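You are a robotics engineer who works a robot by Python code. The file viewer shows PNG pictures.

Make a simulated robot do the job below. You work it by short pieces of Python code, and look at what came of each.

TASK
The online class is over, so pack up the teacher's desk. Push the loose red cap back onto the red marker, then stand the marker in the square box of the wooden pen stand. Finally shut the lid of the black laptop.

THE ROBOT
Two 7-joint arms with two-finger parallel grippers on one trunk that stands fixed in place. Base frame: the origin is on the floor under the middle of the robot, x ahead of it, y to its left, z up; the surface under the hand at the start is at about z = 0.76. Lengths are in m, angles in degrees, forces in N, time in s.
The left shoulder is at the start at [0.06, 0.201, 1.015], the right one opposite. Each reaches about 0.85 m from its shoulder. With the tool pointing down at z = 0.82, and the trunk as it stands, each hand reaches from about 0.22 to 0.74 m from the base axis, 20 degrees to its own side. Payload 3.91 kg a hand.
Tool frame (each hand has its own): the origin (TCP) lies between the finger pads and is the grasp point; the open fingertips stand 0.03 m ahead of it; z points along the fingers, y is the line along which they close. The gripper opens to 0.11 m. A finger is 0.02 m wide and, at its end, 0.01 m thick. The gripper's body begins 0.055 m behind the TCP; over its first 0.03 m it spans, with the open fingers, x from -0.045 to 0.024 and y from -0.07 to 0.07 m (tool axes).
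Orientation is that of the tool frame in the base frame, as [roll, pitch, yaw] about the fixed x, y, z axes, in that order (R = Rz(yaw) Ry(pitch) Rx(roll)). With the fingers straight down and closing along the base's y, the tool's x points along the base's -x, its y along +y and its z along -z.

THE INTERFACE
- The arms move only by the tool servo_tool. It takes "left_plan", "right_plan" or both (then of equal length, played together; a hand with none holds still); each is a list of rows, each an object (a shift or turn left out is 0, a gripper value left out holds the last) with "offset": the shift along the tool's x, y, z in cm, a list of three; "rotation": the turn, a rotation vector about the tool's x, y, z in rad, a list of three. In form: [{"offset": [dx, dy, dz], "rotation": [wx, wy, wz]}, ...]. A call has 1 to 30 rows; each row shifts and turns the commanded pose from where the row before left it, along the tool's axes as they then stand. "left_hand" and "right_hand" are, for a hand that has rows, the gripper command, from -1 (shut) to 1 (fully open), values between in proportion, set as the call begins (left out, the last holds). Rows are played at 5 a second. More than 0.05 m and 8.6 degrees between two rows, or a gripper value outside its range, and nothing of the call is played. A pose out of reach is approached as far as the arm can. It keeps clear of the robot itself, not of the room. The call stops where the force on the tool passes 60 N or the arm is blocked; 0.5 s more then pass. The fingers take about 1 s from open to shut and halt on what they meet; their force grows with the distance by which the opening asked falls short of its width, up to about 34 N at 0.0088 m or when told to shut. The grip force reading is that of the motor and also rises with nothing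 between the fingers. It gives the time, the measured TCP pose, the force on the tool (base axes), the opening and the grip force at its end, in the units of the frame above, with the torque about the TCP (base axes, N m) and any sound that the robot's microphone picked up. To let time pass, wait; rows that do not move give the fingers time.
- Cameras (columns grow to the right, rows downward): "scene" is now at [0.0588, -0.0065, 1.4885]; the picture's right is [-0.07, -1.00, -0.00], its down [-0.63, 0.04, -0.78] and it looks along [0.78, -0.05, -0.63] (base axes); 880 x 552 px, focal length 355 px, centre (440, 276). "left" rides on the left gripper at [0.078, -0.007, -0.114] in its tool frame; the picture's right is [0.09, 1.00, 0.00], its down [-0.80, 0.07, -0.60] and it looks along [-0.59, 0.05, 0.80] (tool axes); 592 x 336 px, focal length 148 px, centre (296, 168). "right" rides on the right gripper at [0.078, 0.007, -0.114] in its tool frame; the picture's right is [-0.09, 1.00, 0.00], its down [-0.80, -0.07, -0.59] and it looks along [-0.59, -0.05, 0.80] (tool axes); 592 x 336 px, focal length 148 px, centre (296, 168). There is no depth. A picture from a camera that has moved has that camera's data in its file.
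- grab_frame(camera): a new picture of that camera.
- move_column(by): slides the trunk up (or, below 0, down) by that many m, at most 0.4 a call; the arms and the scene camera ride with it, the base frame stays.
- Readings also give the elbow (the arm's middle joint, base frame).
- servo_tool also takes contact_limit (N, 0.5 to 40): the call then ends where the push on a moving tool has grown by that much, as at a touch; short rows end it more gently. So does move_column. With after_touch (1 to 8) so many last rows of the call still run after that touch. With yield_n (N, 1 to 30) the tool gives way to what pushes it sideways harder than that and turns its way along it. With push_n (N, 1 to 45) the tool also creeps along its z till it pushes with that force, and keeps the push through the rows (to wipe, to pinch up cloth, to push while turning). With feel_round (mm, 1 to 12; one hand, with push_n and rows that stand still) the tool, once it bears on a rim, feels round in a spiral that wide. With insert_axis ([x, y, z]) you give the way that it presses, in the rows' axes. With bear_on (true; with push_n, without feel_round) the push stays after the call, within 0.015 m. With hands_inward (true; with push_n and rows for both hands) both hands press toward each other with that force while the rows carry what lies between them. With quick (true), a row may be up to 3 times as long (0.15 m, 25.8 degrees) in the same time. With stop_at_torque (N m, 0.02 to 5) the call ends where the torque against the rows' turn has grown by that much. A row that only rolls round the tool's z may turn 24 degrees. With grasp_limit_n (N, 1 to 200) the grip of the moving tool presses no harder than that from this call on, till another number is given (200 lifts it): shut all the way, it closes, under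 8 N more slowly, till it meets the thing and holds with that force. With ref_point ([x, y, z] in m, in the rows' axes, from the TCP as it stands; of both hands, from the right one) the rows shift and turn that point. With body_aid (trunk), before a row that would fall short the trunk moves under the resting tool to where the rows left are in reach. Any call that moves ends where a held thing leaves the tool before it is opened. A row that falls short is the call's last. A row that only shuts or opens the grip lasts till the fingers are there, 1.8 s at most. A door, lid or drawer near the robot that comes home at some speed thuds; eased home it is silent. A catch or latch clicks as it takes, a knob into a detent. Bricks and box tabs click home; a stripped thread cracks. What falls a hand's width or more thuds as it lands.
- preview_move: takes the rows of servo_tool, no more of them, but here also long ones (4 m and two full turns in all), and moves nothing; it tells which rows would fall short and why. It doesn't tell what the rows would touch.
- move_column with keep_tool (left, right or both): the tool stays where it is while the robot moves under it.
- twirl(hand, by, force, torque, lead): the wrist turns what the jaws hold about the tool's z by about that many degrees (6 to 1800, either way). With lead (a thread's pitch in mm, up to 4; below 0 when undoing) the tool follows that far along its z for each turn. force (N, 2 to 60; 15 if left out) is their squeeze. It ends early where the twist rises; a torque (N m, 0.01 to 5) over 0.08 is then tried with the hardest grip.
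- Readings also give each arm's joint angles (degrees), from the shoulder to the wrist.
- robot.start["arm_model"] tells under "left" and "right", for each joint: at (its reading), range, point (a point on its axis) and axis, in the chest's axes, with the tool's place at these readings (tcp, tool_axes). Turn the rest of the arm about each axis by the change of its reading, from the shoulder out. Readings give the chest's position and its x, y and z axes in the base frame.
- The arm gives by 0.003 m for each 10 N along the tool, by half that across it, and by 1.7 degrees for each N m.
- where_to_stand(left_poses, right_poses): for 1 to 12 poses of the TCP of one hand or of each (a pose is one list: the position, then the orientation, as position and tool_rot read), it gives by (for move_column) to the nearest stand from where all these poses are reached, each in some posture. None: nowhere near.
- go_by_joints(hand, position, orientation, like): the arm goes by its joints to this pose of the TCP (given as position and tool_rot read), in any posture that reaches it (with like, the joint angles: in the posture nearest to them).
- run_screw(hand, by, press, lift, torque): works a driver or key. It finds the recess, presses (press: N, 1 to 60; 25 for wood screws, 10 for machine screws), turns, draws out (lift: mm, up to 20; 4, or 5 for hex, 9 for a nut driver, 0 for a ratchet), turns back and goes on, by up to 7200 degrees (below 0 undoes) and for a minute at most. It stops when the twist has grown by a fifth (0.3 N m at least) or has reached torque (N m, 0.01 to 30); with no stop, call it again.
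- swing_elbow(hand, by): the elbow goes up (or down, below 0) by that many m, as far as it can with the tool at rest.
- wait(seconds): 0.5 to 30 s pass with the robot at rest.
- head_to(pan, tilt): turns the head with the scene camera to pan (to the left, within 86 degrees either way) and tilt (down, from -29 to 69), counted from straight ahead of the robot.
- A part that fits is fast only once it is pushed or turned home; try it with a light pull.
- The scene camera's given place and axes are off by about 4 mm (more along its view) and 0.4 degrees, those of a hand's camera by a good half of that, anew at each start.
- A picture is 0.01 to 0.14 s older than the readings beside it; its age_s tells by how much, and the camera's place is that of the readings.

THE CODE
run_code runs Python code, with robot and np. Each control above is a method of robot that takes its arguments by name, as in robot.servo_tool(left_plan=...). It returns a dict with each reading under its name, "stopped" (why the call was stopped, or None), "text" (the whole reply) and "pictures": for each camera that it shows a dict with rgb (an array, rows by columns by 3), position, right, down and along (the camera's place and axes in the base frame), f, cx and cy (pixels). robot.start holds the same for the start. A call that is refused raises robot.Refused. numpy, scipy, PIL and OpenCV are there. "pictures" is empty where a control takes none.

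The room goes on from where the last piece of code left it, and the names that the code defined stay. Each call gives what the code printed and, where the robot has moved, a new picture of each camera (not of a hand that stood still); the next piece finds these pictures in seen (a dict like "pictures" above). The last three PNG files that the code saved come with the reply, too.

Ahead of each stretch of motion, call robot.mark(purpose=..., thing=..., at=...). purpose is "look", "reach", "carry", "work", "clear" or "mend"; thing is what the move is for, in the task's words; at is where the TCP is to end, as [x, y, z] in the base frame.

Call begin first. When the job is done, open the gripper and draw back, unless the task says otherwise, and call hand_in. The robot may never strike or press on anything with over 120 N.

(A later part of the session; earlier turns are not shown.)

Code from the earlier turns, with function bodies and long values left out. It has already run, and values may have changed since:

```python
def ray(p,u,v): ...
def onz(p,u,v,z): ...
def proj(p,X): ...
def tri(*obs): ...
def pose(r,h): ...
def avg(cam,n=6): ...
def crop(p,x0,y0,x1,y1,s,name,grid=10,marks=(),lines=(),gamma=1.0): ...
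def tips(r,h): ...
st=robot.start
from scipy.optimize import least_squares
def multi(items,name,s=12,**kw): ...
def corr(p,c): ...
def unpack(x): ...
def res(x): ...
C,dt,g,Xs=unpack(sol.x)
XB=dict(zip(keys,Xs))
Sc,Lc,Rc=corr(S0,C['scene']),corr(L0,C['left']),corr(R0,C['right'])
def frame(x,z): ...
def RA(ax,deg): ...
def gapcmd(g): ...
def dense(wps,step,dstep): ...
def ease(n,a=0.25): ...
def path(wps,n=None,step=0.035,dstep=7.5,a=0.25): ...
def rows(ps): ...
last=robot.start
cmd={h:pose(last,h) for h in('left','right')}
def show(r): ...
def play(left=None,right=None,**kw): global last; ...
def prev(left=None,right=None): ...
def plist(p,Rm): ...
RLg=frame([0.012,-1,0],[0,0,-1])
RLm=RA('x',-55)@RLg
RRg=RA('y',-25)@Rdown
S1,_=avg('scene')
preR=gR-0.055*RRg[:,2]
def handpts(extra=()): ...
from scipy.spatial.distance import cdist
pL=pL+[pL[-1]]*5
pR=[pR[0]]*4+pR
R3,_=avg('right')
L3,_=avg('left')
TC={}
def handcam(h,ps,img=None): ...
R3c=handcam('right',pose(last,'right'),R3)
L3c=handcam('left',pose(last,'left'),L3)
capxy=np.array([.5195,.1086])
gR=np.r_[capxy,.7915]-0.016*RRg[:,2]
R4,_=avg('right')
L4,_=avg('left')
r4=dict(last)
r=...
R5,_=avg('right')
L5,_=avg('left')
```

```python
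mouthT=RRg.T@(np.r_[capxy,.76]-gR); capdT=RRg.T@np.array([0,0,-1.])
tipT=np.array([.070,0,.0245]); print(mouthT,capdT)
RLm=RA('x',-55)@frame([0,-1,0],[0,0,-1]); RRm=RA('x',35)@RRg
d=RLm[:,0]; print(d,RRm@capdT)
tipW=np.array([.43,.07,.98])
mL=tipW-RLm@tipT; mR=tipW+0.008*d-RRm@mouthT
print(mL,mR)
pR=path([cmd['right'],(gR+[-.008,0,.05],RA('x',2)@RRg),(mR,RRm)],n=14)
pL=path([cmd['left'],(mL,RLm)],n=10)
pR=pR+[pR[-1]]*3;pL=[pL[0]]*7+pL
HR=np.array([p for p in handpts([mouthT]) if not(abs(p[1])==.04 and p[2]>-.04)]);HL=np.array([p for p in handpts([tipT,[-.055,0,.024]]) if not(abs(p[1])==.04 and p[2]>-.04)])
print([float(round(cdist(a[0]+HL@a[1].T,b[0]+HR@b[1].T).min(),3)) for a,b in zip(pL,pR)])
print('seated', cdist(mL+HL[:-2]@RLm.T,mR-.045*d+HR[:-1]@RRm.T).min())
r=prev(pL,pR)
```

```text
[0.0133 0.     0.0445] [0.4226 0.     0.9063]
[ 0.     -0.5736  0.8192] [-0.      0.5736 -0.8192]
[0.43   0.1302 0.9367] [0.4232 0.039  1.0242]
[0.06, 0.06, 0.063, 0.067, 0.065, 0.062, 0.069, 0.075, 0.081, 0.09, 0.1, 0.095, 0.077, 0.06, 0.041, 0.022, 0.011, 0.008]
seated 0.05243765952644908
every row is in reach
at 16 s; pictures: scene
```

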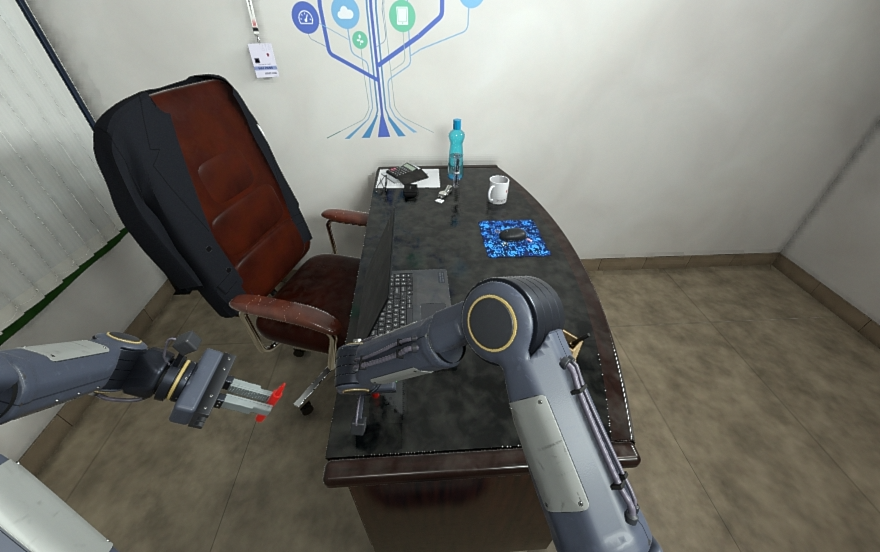

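```python
robot.mark(purpose='carry',thing='red cap',at=[float(v) for v in mR])
r=play(pL,pR)
R6,_=avg('right');L6,_=avg('left');S6,_=avg('scene');r6=dict(last)
def axes_lines(rd):
    tl,Rl=pose(rd,'left');tr,Rr=pose(rd,'right')
    return [[tl+Rl@(tipT-[.125,0,0]),tl+Rl@tipT],[tr+Rr@mouthT,tr+Rr@(mouthT-.045*capdT)]]
L6c=handcam('left',pose(last,'left'),L6);R6c=handcam('right',pose(last,'right'),R6);S6c=corr(S6,C['scene'])
multi([(L6c,270,0,345,140),(R6c,260,40,335,180)],'a.png',7,lines=axes_lines(last))
u,v=proj(S6c,tipW).astype(int)
crop(S6c,u-50,v-50,u+50,v+50,9,'b.png',lines=axes_lines(last))
```

```text
t: 20.7
left_position: [0.4288, 0.1319, 0.9379]
left_tool_rot: [-179.7, -54.9, -90.4]
left_contact_force: [1.0, -0.4, -0.4]
left_moment: [0.01, 0.0, 0.02]
left_finger_gap: 0.0134
left_grasp_force: 34.2
left_joint angles: [16.0, 28.4, 5.2, 108.2, 38.4, 57.7, 53.3]
left_elbow: [0.216, 0.3433, 1.2779]
right_position: [0.4216, 0.0393, 1.0238]
right_tool_rot: [142.1, 20.4, 164.7]
right_contact_force: [0.4, 0.1, -0.5]
right_moment: [-0.02, -0.03, 0.04]
right_finger_gap: 0.0143
right_grasp_force: 34.2
right_joint angles: [-0.4, 21.8, 39.8, 116.3, -46.5, 23.1, 77.6]
right_elbow: [0.1875, -0.3069, 1.3102]
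left joints allow a turn about the tool's z of: [310.0, -130.0]
right joints allow a turn about the tool's z of: [190.0, -270.0]
trunk travel left (down, up): [-0.459, 0.131]
chest position: [0.0018, 0.002, 1.0141]
chest axes: [[1.0, 0.0, -0.0017], [0.0, 1.0, -0.0004], [0.0017, 0.0004, 1.0]]
head pan, tilt: [-3.9, 38.8]
left off aim mm [-1.2  1.7  1.2] deg [ 0.1  -0.17 -0.15]
right off aim mm [-1.6  0.3 -0.4] deg [ 0.15 -0.19 -0.25]
at 21 s; pictures: scene, right, left, a.png, b.png
```

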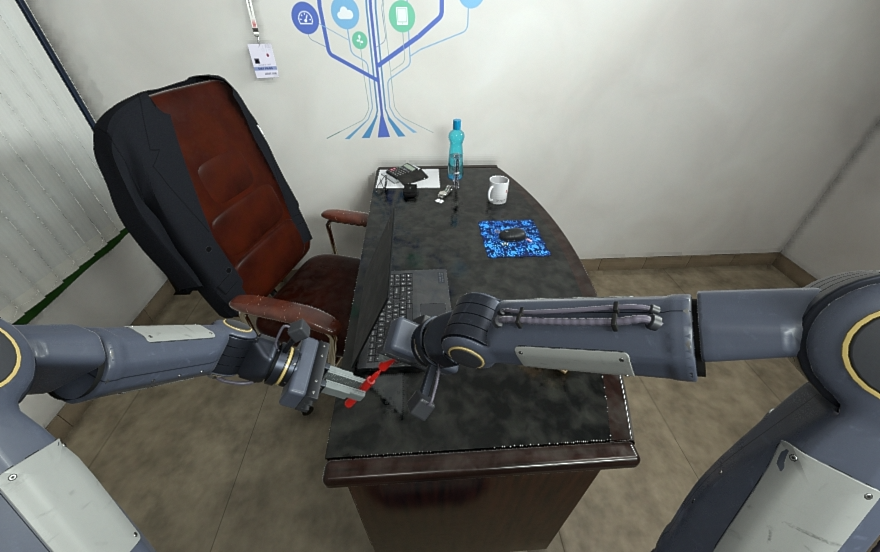

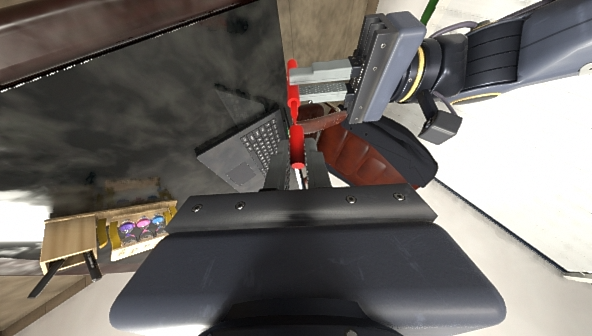

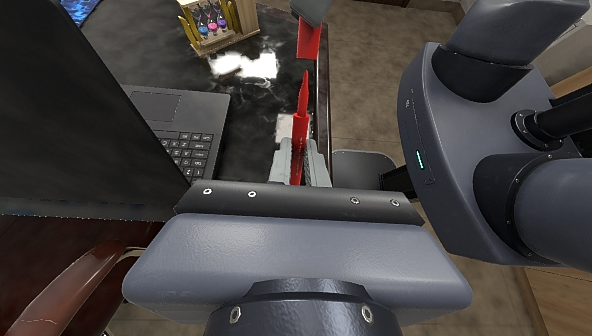

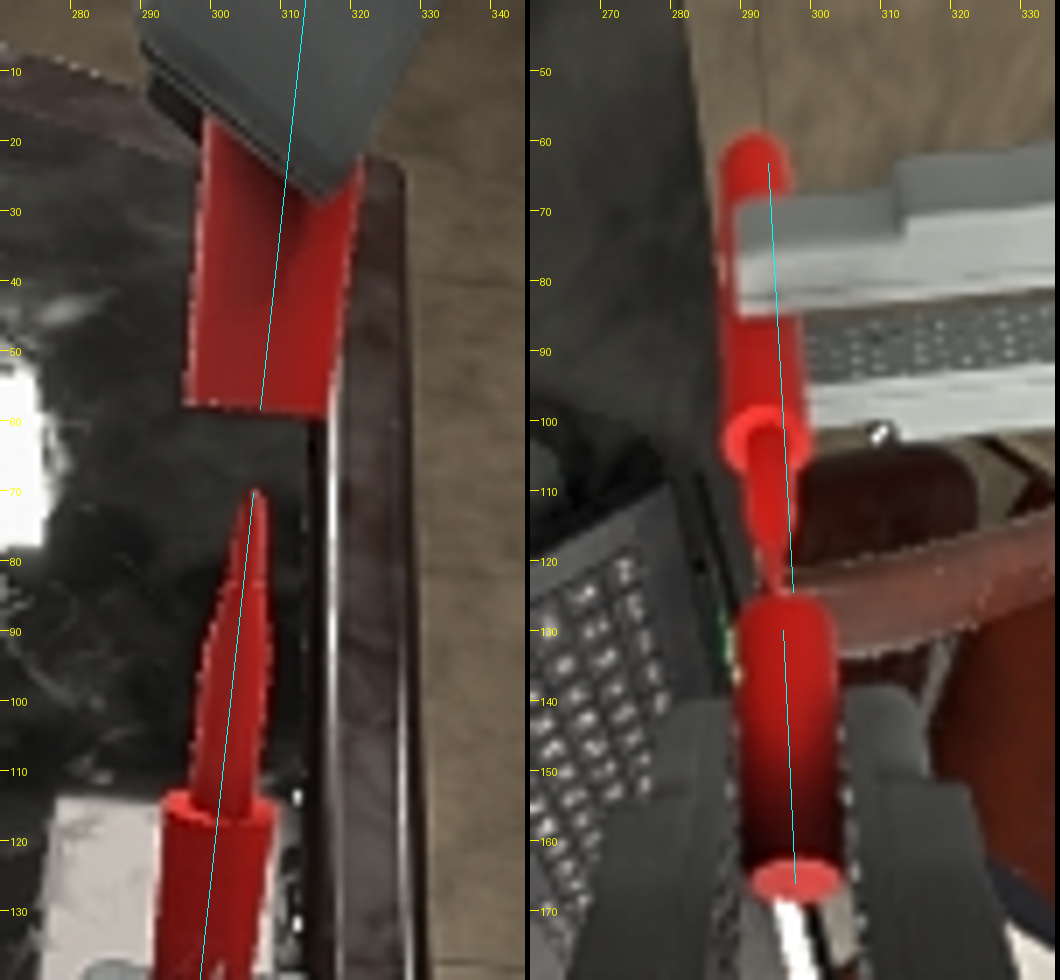

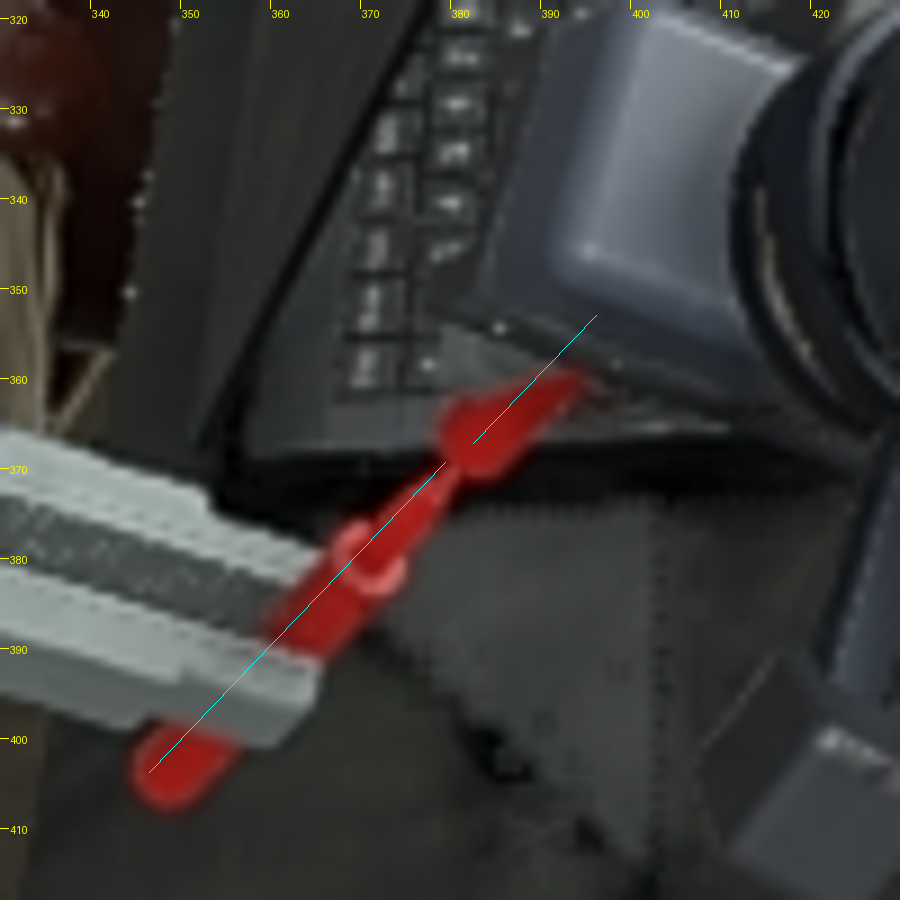

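```python
def redness(p):
    a=np.asarray(p['rgb'],float); return a[...,0]-(a[...,1]+a[...,2])/2
def rowedges(p,v,u0,u1):
    a=redness(p)[v,u0:u1]; m=a.max(); idx=np.where(a>0.5*m)[0]; i,j=idx[0],idx[-1]
    def cross(i_in,i_out,s):
        hi=a[i_in+s] if j-i>3 else m; lo=a[max(0,min(len(a)-1,i_out-2*s))]; th=(hi+lo)/2
        k=i_in+s if j-i>3 else int(np.argmax(a))
        while 0<k-s<len(a)-1 and a[k-s]>th:k-=s
        return k-s*(a[k]-th)/(a[k]-a[k-s])
    return u0+.5+cross(i,i-1,1),u0+.5+cross(j,j+1,-1)
def offs(pc,vs,A,dirn,u0,u1):
    n=np.cross(dirn,A-pc['position']);n/=np.linalg.norm(n);out=[]
    for v in vs:
        a,b=rowedges(pc,v,u0,u1); q=[]
        for u in(a,b):
            o,dd=ray(pc,u,v+.5); sol=np.linalg.solve(np.array([dd,-dirn,-n]).T,A-o); q.append(sol[1:])
        q=np.array(q);out.append([v,q[:,0].mean()*1000,q[:,1].mean()*1000,abs(q[0,1]-q[1,1])*1000])
    return n,np.array(out).round(2)
tl,Rl=pose(last,'left');tr,Rr=pose(last,'right')
n,o=offs(L6c,[30,34,38,42,46,50,54,74,80,86,92,98,104,110,120,125,130,134],tl+Rl@tipT,Rl[:,0],286,328);print(n);print(o)
n,o=offs(R6c,[62,64,66,87,90,93,96,103,111,114,117,120,130,134,138,142,166],tr+Rr@mouthT,-Rr@capdT,282,310);print(n);print(o)
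```

```text
[ 0.9983 -0.0506 -0.0306]
[[ 30.    23.13   0.64  15.54]
 [ 34.    21.06   0.63  15.76]
 [ 38.    18.94   0.61  15.6 ]
 [ 42.    16.77   0.64  15.48]
 [ 46.    14.54   0.66  15.86]
 [ 50.    12.26   0.67  15.54]
 [ 54.     9.92   0.57  15.61]
 [ 74.    -2.65  -0.36   3.35]
 [ 80.    -6.8   -0.29   4.45]
 [ 86.   -11.11  -0.29   5.89]
 [ 92.   -15.64  -0.1    8.42]
 [ 98.   -20.33  -0.22   8.59]
 [104.   -25.25  -0.28   8.88]
 [110.   -30.41  -0.18   9.03]
 [120.   -39.54  -0.32  14.89]
 [125.   -44.4   -0.28  14.55]
 [130.   -49.47  -0.2   14.47]
 [134.   -53.66  -0.32  14.73]]
[0.0416 0.8168 0.5754]
[[  62.   -136.18   -1.01   13.91]
 [  64.   -130.65   -1.54   15.1 ]
 [  66.   -125.2    -1.65   14.97]
 [  87.    -74.73   -1.81   14.92]
 [  90.    -68.38   -1.57   14.38]
 [  93.    -62.23   -1.3    14.75]
 [  96.    -56.29   -1.45   14.54]
 [ 103.    -43.07   -1.44   15.92]
 [ 111.    -28.98   -1.06    8.67]
 [ 114.    -23.98   -1.17    8.24]
 [ 117.    -19.09   -0.93    6.74]
 [ 120.    -14.35   -0.98    4.53]
 [ 130.      0.67    0.16   14.8 ]
 [ 134.      6.31    0.45   15.11]
 [ 138.     11.74    0.31   15.  ]
 [ 142.     16.98   -0.12   14.3 ]
 [ 166.     45.31    0.03   11.76]]
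at 21 s; pictures: none, as the robot has not moved
```

```python
lat=-0.00085*np.array([1,0,0])-0.0014*np.array([0,.819,.574])
aR=mR+lat
robot.mark(purpose='work',thing='red cap',at=[float(v) for v in aR-.043*d])
ps=[cmd['right']]+[(aR-s/1000*d,RRm) for s in (3,8,13,18,22.5,27,30.5,33.5,36,38,39.5,41,42)]
r=play(right=ps,contact_limit=6)
def look(tag=''):
    global Ra,La,Sa
    Ra,_=avg('right');La,_=avg('left');Sa,_=avg('scene')
    La=handcam('left',pose(last,'left'),La);Ra=handcam('right',pose(last,'right'),Ra);Sa=corr(Sa,C['scene'])
look()
multi([(La,270,20,345,160),(Ra,260,40,335,180)],'a.png',7)
print('travel',(pose(r6,'right')[0]-pose(last,'right')[0])@d,(pose(r6,'left')[0]-pose(last,'left')[0])@d)
```

```text
t: 24.2
left_position: [0.4292, 0.1316, 0.9364]
left_tool_rot: [-179.6, -55.0, -90.3]
left_contact_force: [-0.4, 0.9, -0.2]
left_moment: [-0.04, 0.02, 0.01]
left_finger_gap: 0.0134
left_grasp_force: 34.2
left_joint angles: [16.1, 28.5, 5.2, 108.2, 38.5, 57.7, 53.2]
left_elbow: [0.2146, 0.3484, 1.2777]
right_position: [0.4208, 0.0619, 0.9887]
right_tool_rot: [142.3, 20.3, 164.8]
right_contact_force: [0.0, -2.9, -0.5]
right_moment: [-0.15, 0.02, -0.03]
right_finger_gap: 0.0143
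right_grasp_force: 33.8
right_joint angles: [-12.7, 26.3, 27.3, 117.3, -58.5, 17.2, 91.4]
right_elbow: [0.2058, -0.2737, 1.3091]
right joints allow a turn about the tool's z of: [200.0, -270.0]
trunk travel left (down, up): [-0.459, 0.131]
chest position: [0.0019, 0.0021, 1.0141]
chest axes: [[1.0, 0.0, -0.0018], [0.0, 1.0, -0.0005], [0.0018, 0.0005, 1.0]]
head pan, tilt: [-3.9, 38.8]
right off aim mm [-1.6 -0.1 -0.3] deg [-0.   -0.05 -0.22]
travel 0.04171506421607726 0.0010566551355281324
at 24 s; pictures: scene, right, a.png
```

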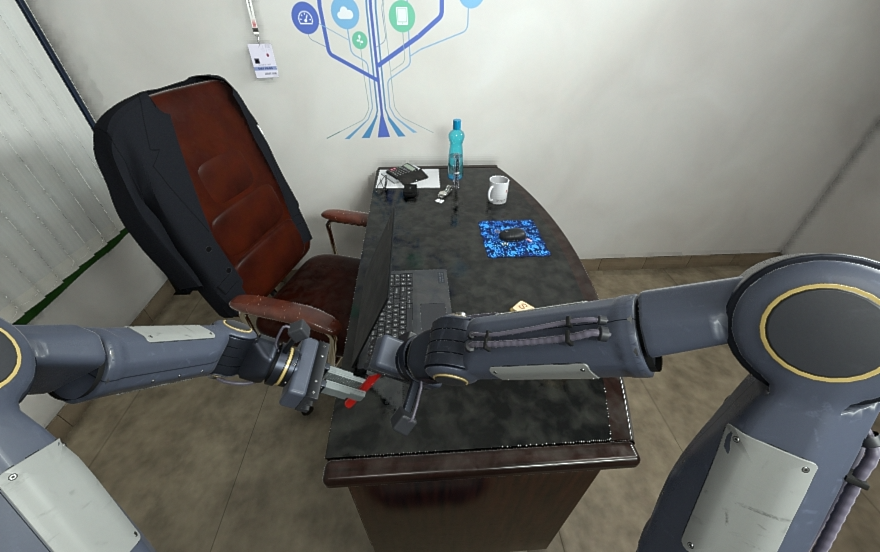

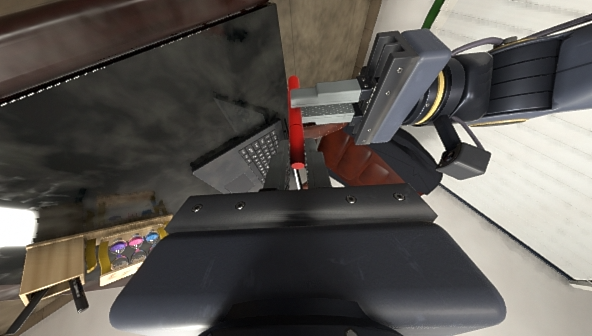

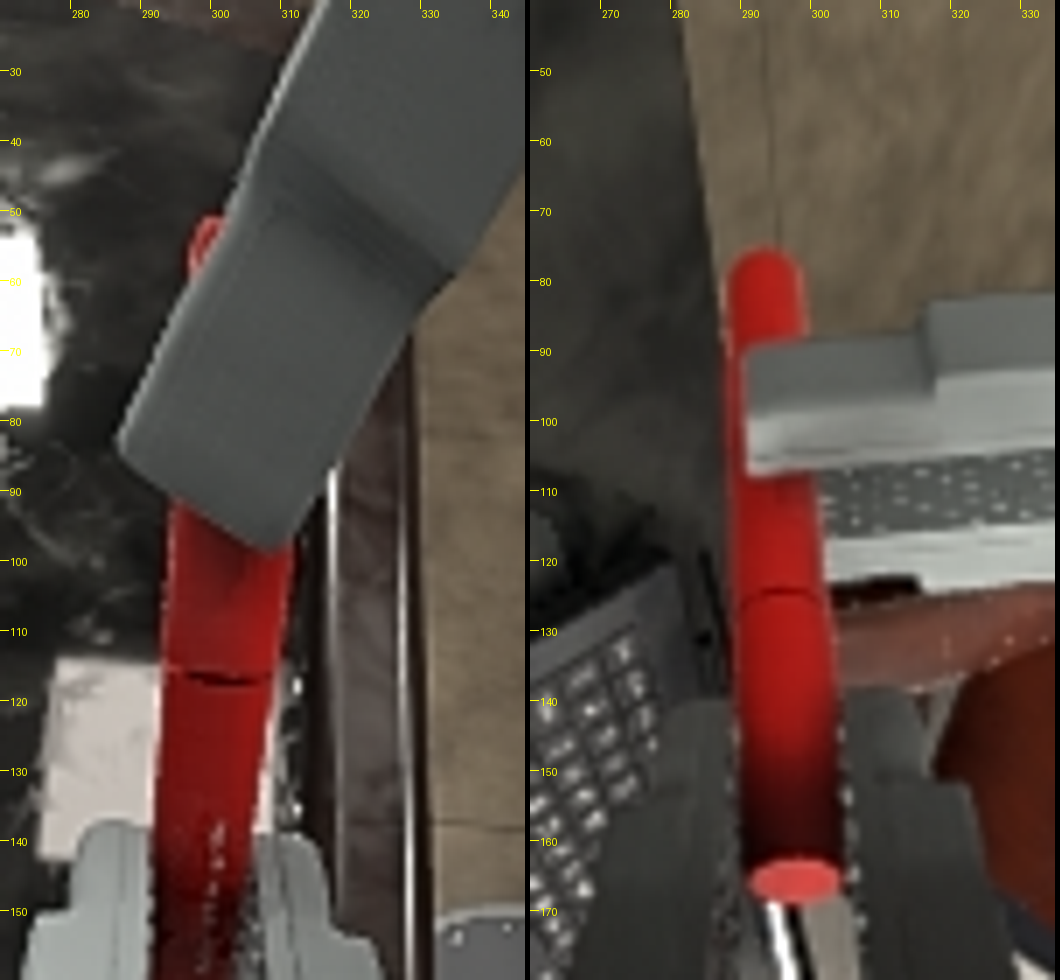

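```python
L7,R7=La,Ra;r7=dict(last)
robot.mark(purpose='work',thing='red cap',at=[float(v) for v in aR-.052*d])
ps=[cmd['right']]+[(aR-s/1000*d,RRm) for s in np.arange(43.25,52.1,1.25)]
r=play(right=ps,contact_limit=24)
look()
multi([(L7,280,40,325,160),(La,280,40,325,160),(R7,275,60,320,180),(Ra,275,60,320,180)],'a.png',8)
print('travel',(pose(r6,'right')[0]-pose(last,'right')[0])@d,(pose(r6,'left')[0]-pose(last,'left')[0])@d,'F',np.array(last['right_contact_force'])@d,np.array(last['left_contact_force'])@d)
```

```text
t: 26.1
left_position: [0.4289, 0.1355, 0.9344]
left_tool_rot: [-179.7, -54.4, -90.0]
left_contact_force: [1.8, 10.2, -9.2]
left_moment: [0.14, -0.01, 0.05]
left_finger_gap: 0.0134
left_grasp_force: 34.3
left_joint angles: [16.2, 28.5, 4.8, 108.2, 38.0, 57.3, 53.3]
left_elbow: [0.2146, 0.3484, 1.2777]
right_position: [0.4219, 0.066, 0.985]
right_tool_rot: [142.1, 20.5, 164.6]
right_contact_force: [-0.5, -8.8, 9.2]
right_moment: [-0.05, 0.01, -0.03]
right_finger_gap: 0.0143
right_grasp_force: 33.9
right_joint angles: [-15.1, 26.9, 24.7, 117.4, -60.9, 15.9, 94.2]
right_elbow: [0.2088, -0.2692, 1.3142]
right joints allow a turn about the tool's z of: [200.0, -280.0]
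trunk travel left (down, up): [-0.459, 0.131]
chest position: [0.0019, 0.0022, 1.0141]
chest axes: [[1.0, 0.0, -0.0018], [0.0, 1.0, -0.0005], [0.0018, 0.0005, 1.0]]
head pan, tilt: [-3.9, 38.8]
heard: snap
right off aim mm [-0.5 -1.7  4.2] deg [ 0.13 -0.29 -0.35]
travel 0.047097590168985855 0.004931907325875205 F 12.58367144734793 -13.386678458239393
at 26 s; pictures: scene, right, left, a.png
```

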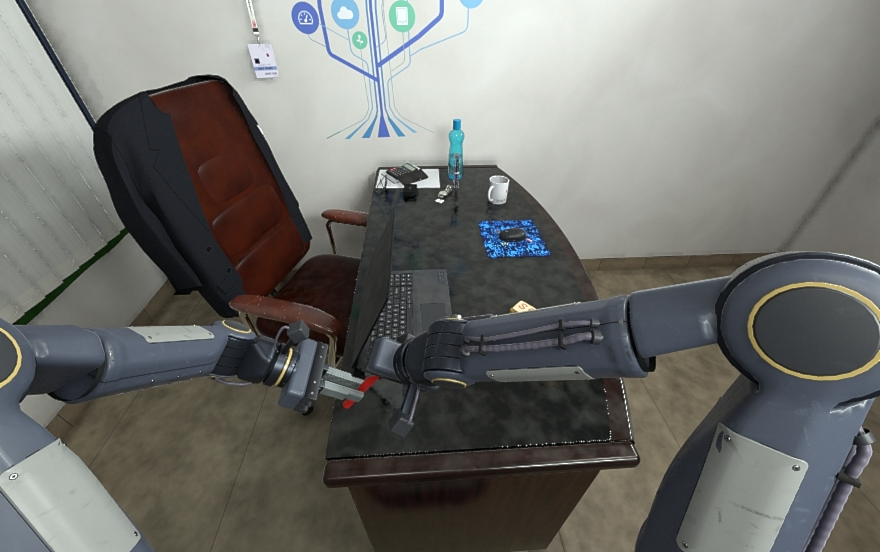

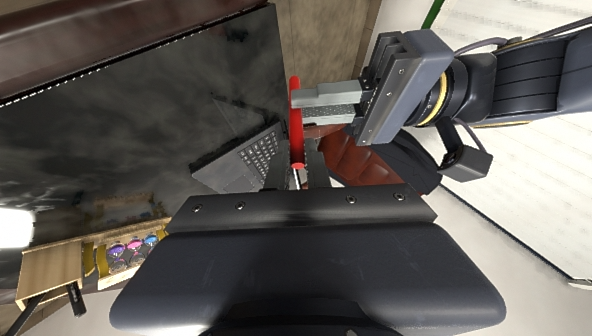

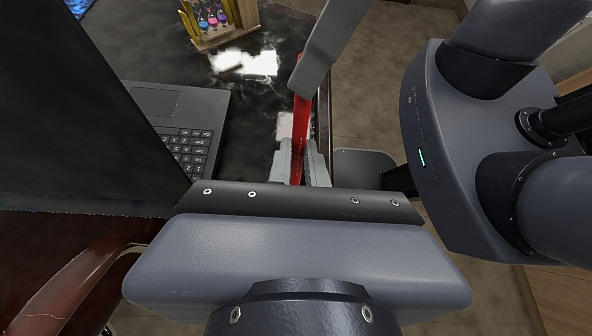

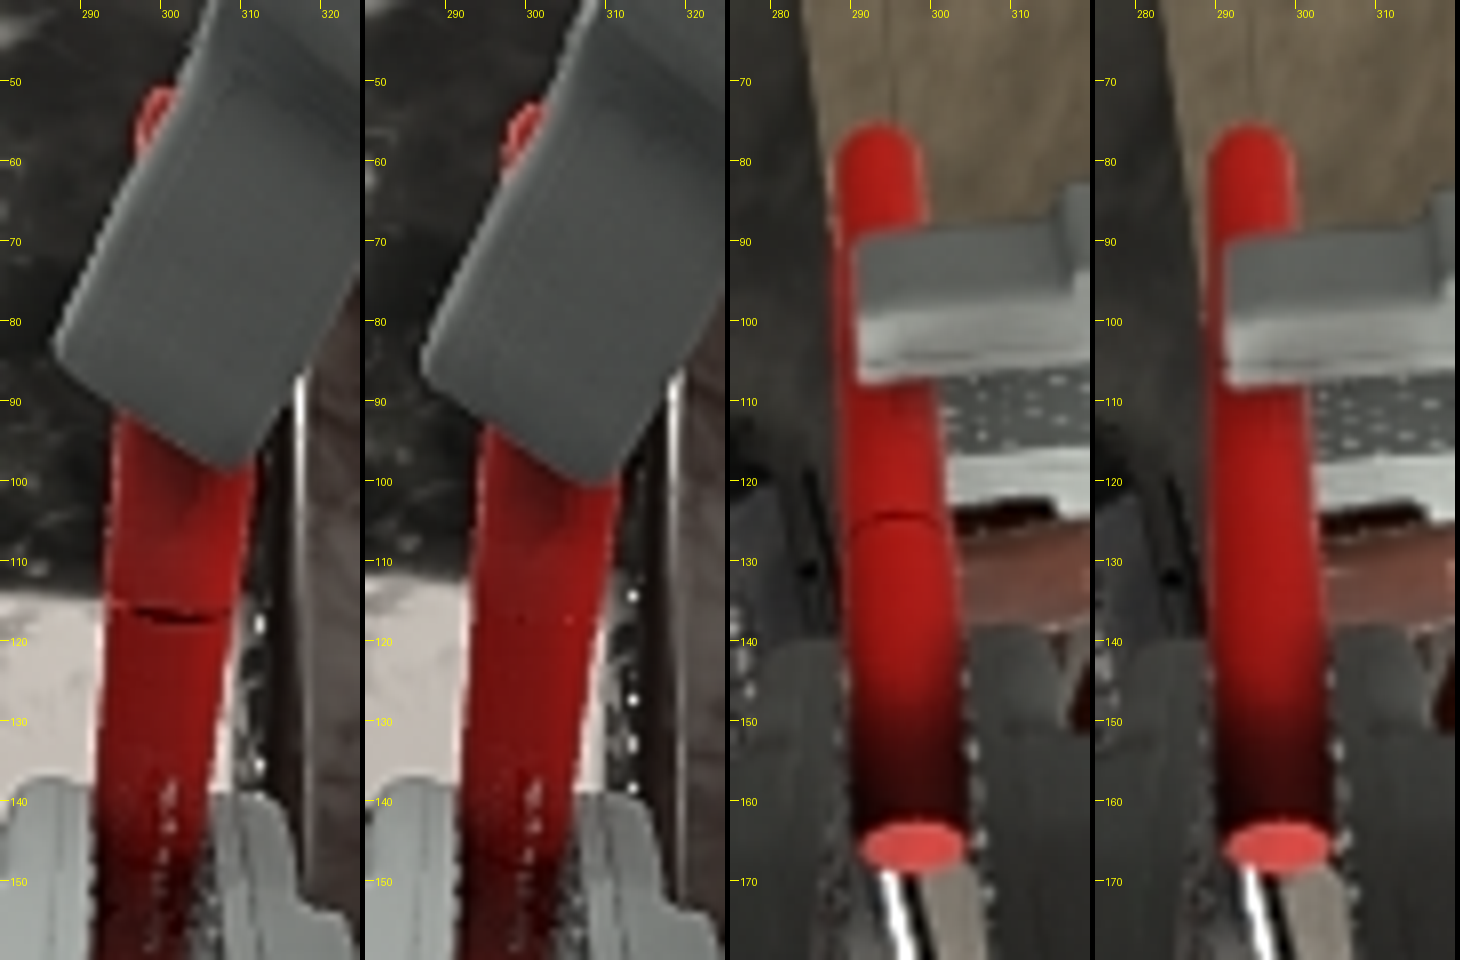

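```python
L8,R8=La,Ra
robot.mark(purpose='work',thing='red cap',at=[float(v) for v in aR-.040*d])
ps=[cmd['right']]+[(aR-s/1000*d,RRm) for s in (49,45,42,40,40,40)]
r=play(right=ps)
look()
multi([(L8,280,40,325,160),(La,280,40,325,160),(R8,275,60,320,180),(Ra,275,60,320,180)],'a.png',8)
print('F',np.array(last['right_contact_force'])@d,np.array(last['left_contact_force'])@d)
crop(R6c,15,195,135,310,8,'b.png',gamma=.7)
```

```text
t: 27.4
left_position: [0.429, 0.1301, 0.9386]
left_tool_rot: [-179.8, -55.2, -90.0]
left_contact_force: [2.2, -1.0, 3.6]
left_mean force: [1.42, -0.89, 4.04]
left_moment: [-0.06, 0.06, 0.09]
left_finger_gap: 0.0134
left_grasp_force: 33.5
left_joint angles: [16.0, 28.3, 5.3, 108.2, 38.7, 57.7, 53.4]
left_elbow: [0.2142, 0.3426, 1.2814]
right_position: [0.4219, 0.062, 0.9903]
right_tool_rot: [142.5, 20.3, 164.9]
right_contact_force: [-1.2, 1.2, -3.9]
right_mean force: [-1.73, 1.02, -3.7]
right_moment: [-0.13, 0.05, 0.01]
right_finger_gap: 0.0143
right_grasp_force: 34.2
right_joint angles: [-12.3, 26.3, 27.7, 117.2, -57.7, 17.5, 90.4]
right_elbow: [0.2061, -0.2743, 1.3122]
right joints allow a turn about the tool's z of: [200.0, -270.0]
trunk travel left (down, up): [-0.459, 0.131]
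chest position: [0.0019, 0.0021, 1.0141]
chest axes: [[1.0, 0.0, -0.0018], [0.0, 1.0, -0.0005], [0.0018, 0.0005, 1.0]]
head pan, tilt: [-3.9, 38.8]
right off aim mm [-0.5  1.2 -0.4] deg [-0.18  0.   -0.19]
F -3.882984696348323 3.5225237957914164
at 27 s; pictures: scene, right, left, a.png, b.png
```

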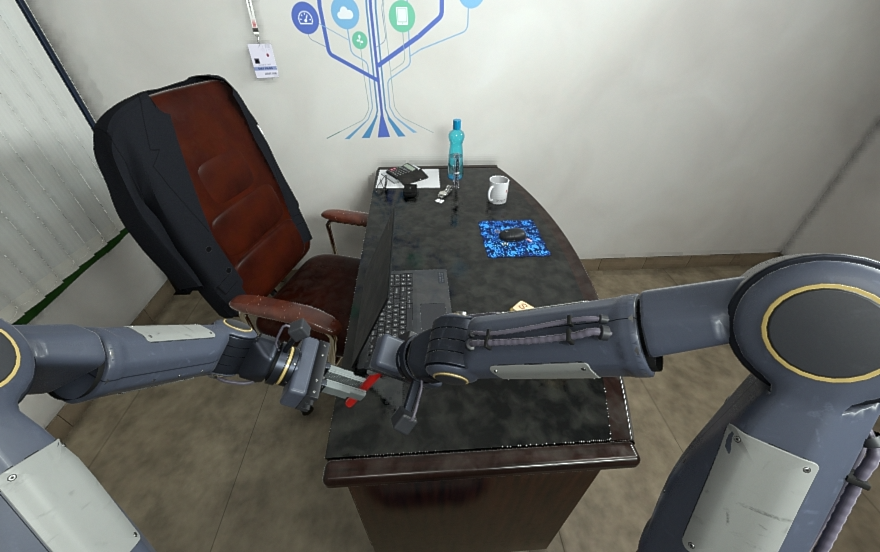

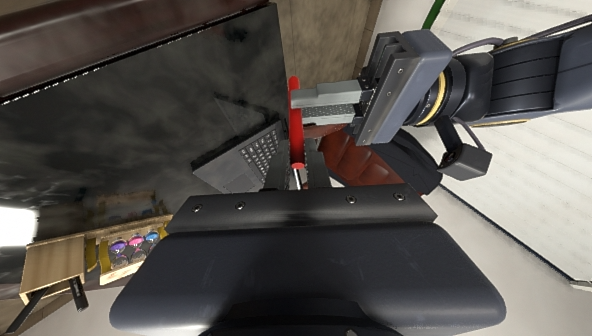

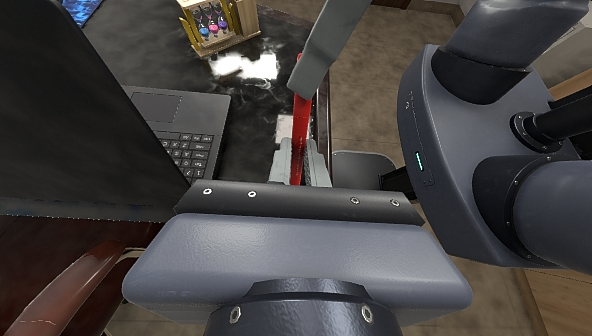

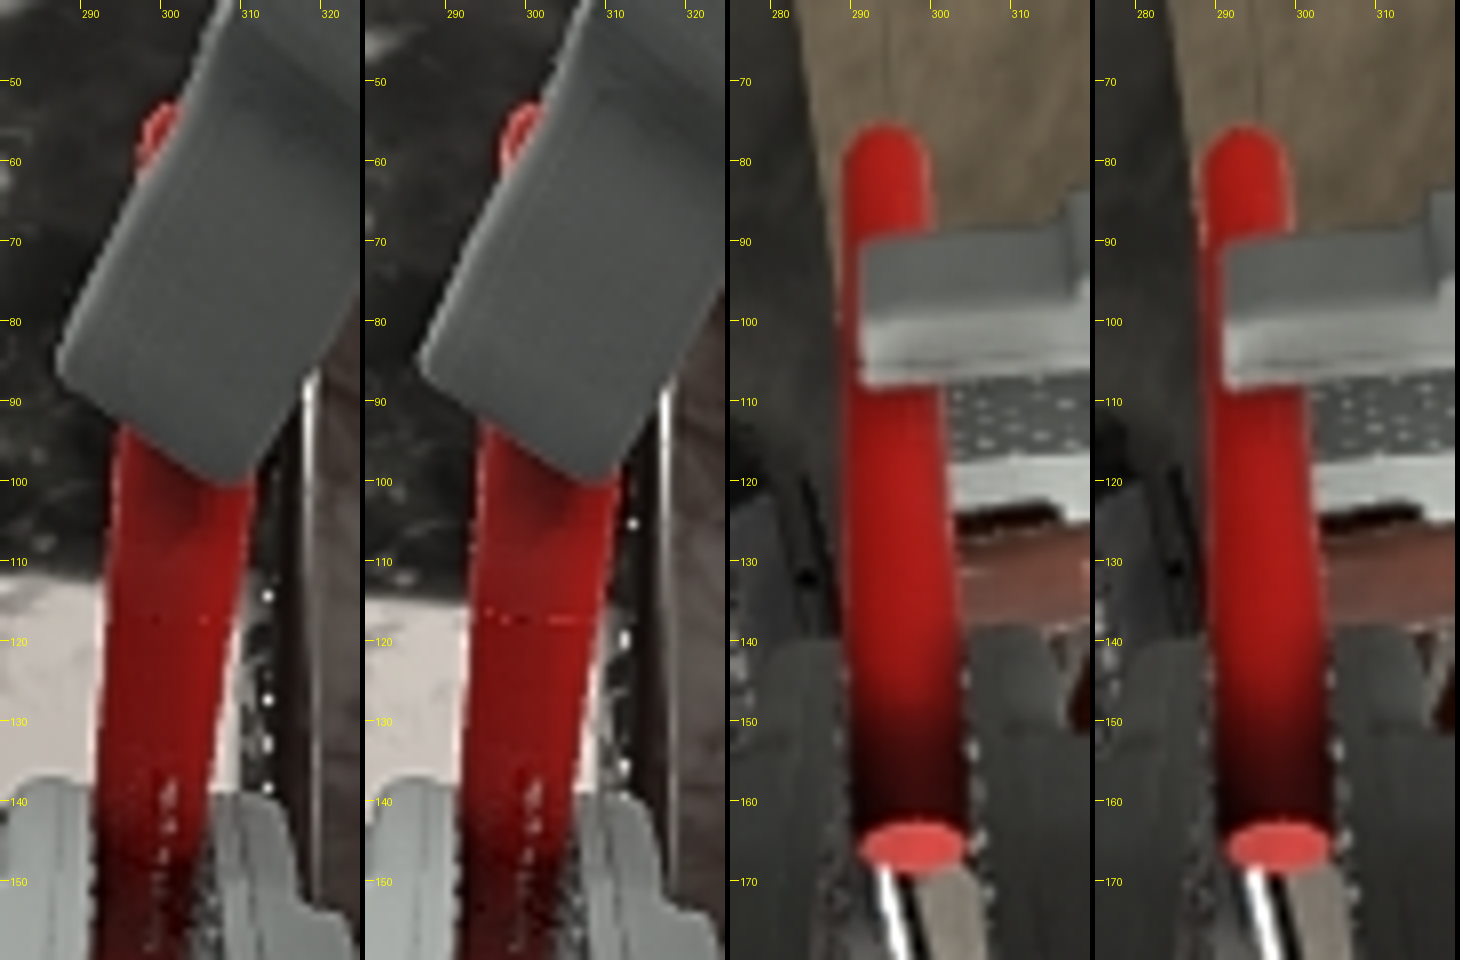

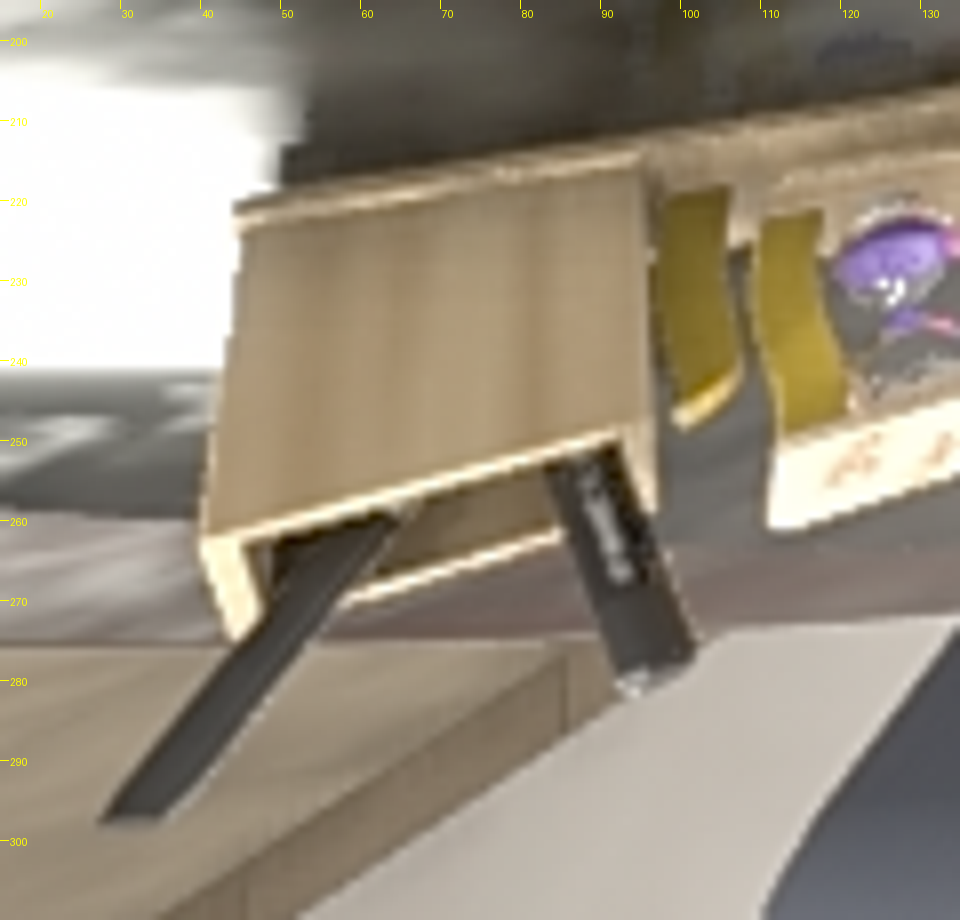

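```python
bo=[(Sc,[(572,351),(551.5,338.5),(562,328.5),(582.7,340.7)]),(Rc,[(264,147),(275.5,156),(269,165),(255.3,155)]),
(Lc,[(139.5,124.3),(157.7,137.3),(152,144),(134,131.5)]),(R6c,[(40,262.5),(96,247.3),(97,258.5),(44,275)]),(R3c,[None,(53,202),(61,208),None])]
def boxc(x):
    c=x[:3];e1=np.array([np.cos(x[3]),np.sin(x[3]),0]);e2=np.array([e1[1],-e1[0],0])
    return [c+a*x[4]/2*e1+b*x[5]/2*e2 for a,b in[(-1,-1),(1,-1),(1,1),(-1,1)]],e1,e2
def rayres(p,uv,Xw):
    o,dd=ray(p,*uv);w=Xw-o;return w-dd*(w@dd)
def rb(x):
    cs,_,_=boxc(x);r=[]
    for i,(p,uvs) in enumerate(bo):
        sh=x[6+3*i:9+3*i]
        for uv,c in zip(uvs,cs):
            if uv:r+=list(rayres(p,uv,c+sh)/.001)
        r+=list(sh/.002)
    return np.array(r)
sb=least_squares(rb,np.r_[.589,-.347,.84,.72,.05,.045,np.zeros(15)],x_scale=.001);xb=sb.x
cs,e1,e2=boxc(xb);print(xb[:6],np.degrees(xb[3]),xb[6:].reshape(-1,3),np.std(sb.fun));print(np.array(cs))
pen=[[[(588.2,334.5),(572,343.3)],[(252.3,158.5),(262,153)],[(121,133.5),(136,133.3)],[(32,297.3),(61,260)],[(0,211),(15,202)]],
[[(560.3,321),(559,339)],[(272,166),(272,156)],[(141.5,147.5),(153,137.7)],[(96.7,278.5),(87.8,252)],[(31.3,238.5),(45.5,204.5)]]]
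def loc(Xw): return np.array([(Xw-xb[:3])@e1,(Xw-xb[:3])@e2,Xw[2]])*1000
pens=[]
for pn in pen:
    def rp(x):
        A=np.r_[x[:2],.84];B=np.r_[x[2:],.88];r=[]
        for i,uvs in enumerate(pn):
            for uv in uvs:
                o,dd=ray(bo[i][0],*uv);n=np.cross(dd,B-A);n/=np.linalg.norm(n);r.append((A+xb[6+3*i:9+3*i]-o)@n*1000)
        return r
    s=least_squares(rp,[.59,-.35,.59,-.35],x_scale=.001);A=np.r_[s.x[:2],.84];B=np.r_[s.x[2:],.88]
    pens.append((A,B));print(np.round(s.fun,1))
    for z in(.77,.80,.84,.875,.895):print(loc(A+(B-A)*(z-.84)/.04).round(1))
print([loc(XB[k]).round() for k in('pen1','pen2','roof_near','roof_right','standbase_near')])
```

```text
[ 0.5875 -0.3466  0.8401  0.723   0.0531  0.0436] 41.422296367325586 [[ 0.0008  0.0006  0.001 ]
 [ 0.     -0.0005  0.0003]
 [ 0.0003 -0.0002 -0.0008]
 [-0.0001  0.0004 -0.    ]
 [-0.001  -0.0003 -0.0004]] 0.8599648372253039
[[ 0.5532 -0.3478  0.8401]
 [ 0.593  -0.3127  0.8401]
 [ 0.6219 -0.3454  0.8401]
 [ 0.582  -0.3805  0.8401]]
[-1.   1.   0.3 -2.8 -1.1  1.1  0.1  0.8  1.3  0.2]
[ 13.7  11.3 770. ]
[ -0.6  14.1 800. ]
[-19.6  17.8 840. ]
[-36.3  21.  875. ]
[-45.8  22.9 895. ]
[-0.4 -1.4  0.8  0.7 -0.7  0.7 -0.5  0.3  1.  -0.4]
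[  5.6  -9.3 770. ]
[ 10.6  -9.1 800. ]
[ 17.3  -8.8 840. ]
[ 23.1  -8.6 875. ]
[ 26.5  -8.5 895. ]
[array([-35.,  16., 875.]), array([ 26.,  -8., 894.]), array([ 44., -20., 858.]), array([ 45.,  20., 855.]), array([-28., -27., 767.])]
at 27 s; pictures: none, as the robot has not moved
```

```python
crop(R6c,185,95,300,200,9,'a.png',gamma=.5)
crop(L3c,90,0,250,150,7,'b.png',gamma=.45)
R4c=handcam('right',pose(r4,'right'),R4)
crop(R4c,160,135,370,205,6,'c.png',gamma=.45)
```

```text
at 27 s; pictures: a.png, b.png, c.png
```

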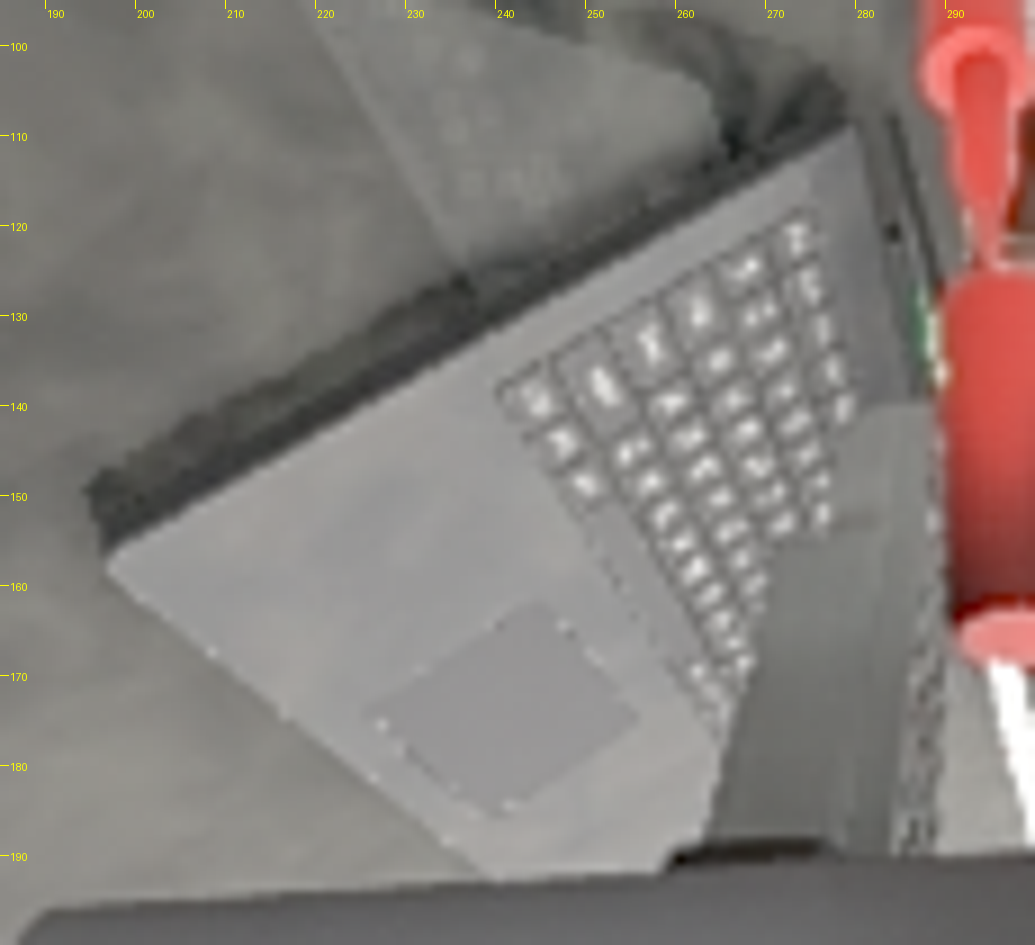

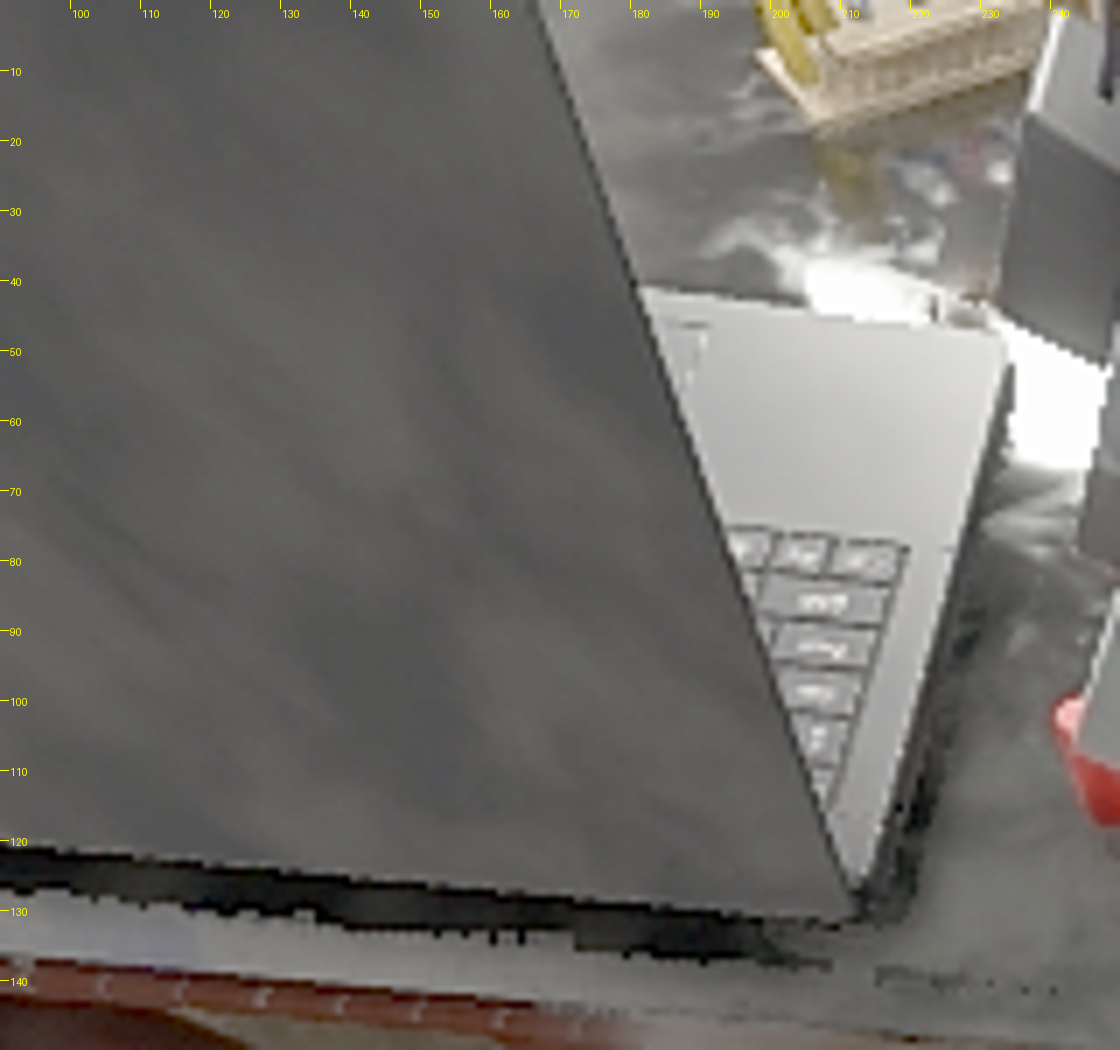

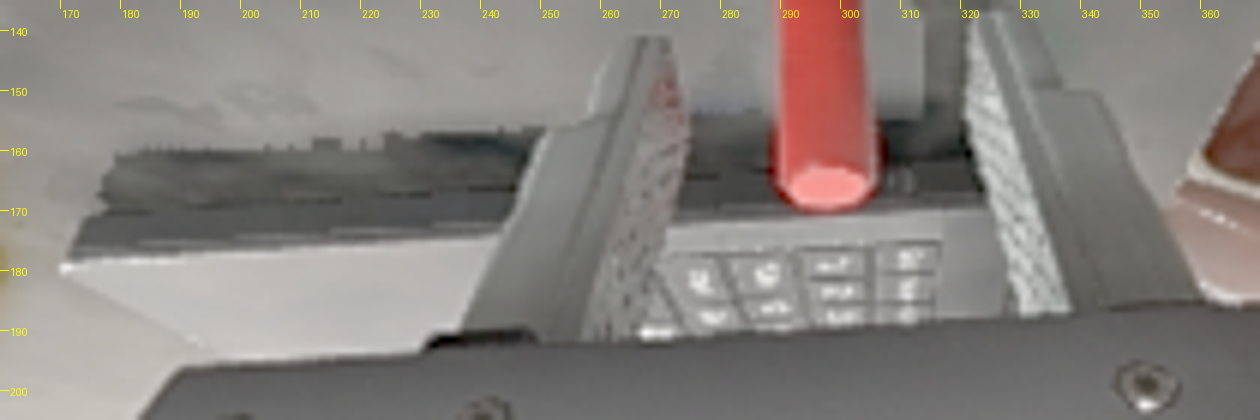

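```python
def onx(p,u,v,x):
    o,dd=ray(p,u,v); return o+dd*(x-o[0])/dd[0]
print('base front near',tri((R6c,196,157.3),(L3c,234.5,47.5),(R4c,168.5,179),(Sc,458,363.5),(Rc,340,140.3)))
print('lid low outer',tri((L3c,213,131.7),(Sc,351.3,367.3),(Lc,308.5,139),(R6c,284.5,108)))
print('base rear near',tri((R6c,280,109),(Rc,411,135.3),(Sc,355.5,368.7)))
print('lid edge',[onx(L3c,*uv,.584) for uv in[(212.5,131.5),(192.8,75),(166,0)]])
S1c=corr(S1,C['scene'])
print('far',onz(S1c,393.5,208,1.004),onz(S1c,446,268.5,.775))
print('hinge line',onz(L3c,90,120.7,.78),onz(L3c,213,131.7,.78))
buttT=mouthT+0.090*capdT
RRb=RA('z',-20)@RRg
spot=xb[:3]-.011*e1-.0055*e2
hov=np.r_[spot[:2],.868]-RRb@buttT
print(spot,hov,RRb@buttT)
tR,RRc=cmd['right'];tL,RLc=cmd['left']
via=np.r_[spot[:2]-.07*e2[:2],.895]-RRb@buttT
pR=path([cmd['right'],(via,RRb),(hov,RRb)],n=21)
print(np.array([loc(p+Rm@buttT) for p,Rm in pR[-8:]]).round())
print(np.array([p for p,Rm in pR[:10]]))
r=prev(right=pR)
```

```text
base front near (array([ 0.5851, -0.0882,  0.7758]), [array([-0.3,  0.4]), array([1.2, 1.1]), array([0.3, 0.3]), array([-0.1, -0.5]), array([0.1, 0.4])])
lid low outer (array([0.5871, 0.1688, 0.7756]), [array([-1. , -0.9]), array([0.3, 0.5]), array([0.5, 0.2]), array([-0.4, -0.6])])
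base rear near (array([0.586 , 0.1583, 0.7738]), [array([ 0.6, -0.5]), array([-0.3, -0. ]), array([ 0.6, -0.3])])
lid edge [array([0.584 , 0.1721, 0.7785]), array([0.584 , 0.1259, 0.8746]), array([0.584 , 0.0919, 0.9486])]
far [0.9524 0.0633 1.004 ] [ 0.9597 -0.0888  0.775 ]
hinge line [0.8252 0.1762 0.78  ] [0.582  0.1733 0.78  ]
[ 0.5756 -0.3498  0.8401] [ 0.5693 -0.3475  1.004 ] [ 0.0064 -0.0023 -0.136 ]
[[   9. -125.  895.]
 [  -3.  -96.  895.]
 [ -12.  -69.  895.]
 [ -14.  -47.  888.]
 [ -13.  -29.  880.]
 [ -12.  -16.  873.]
 [ -11.   -8.  869.]
 [ -11.   -5.  868.]]
[[ 0.4224  0.0608  0.9907]
 [ 0.4224  0.0577  0.9915]
 [ 0.4225  0.0482  0.9941]
 [ 0.423   0.0327  0.9981]
 [ 0.4243  0.0115  1.0032]
 [ 0.427  -0.0153  1.0089]
 [ 0.4314 -0.0453  1.0145]
 [ 0.4372 -0.0746  1.0191]
 [ 0.4441 -0.1029  1.0227]
 [ 0.452  -0.1304  1.0255]]
every row is in reach
at 27 s; pictures: scene
```

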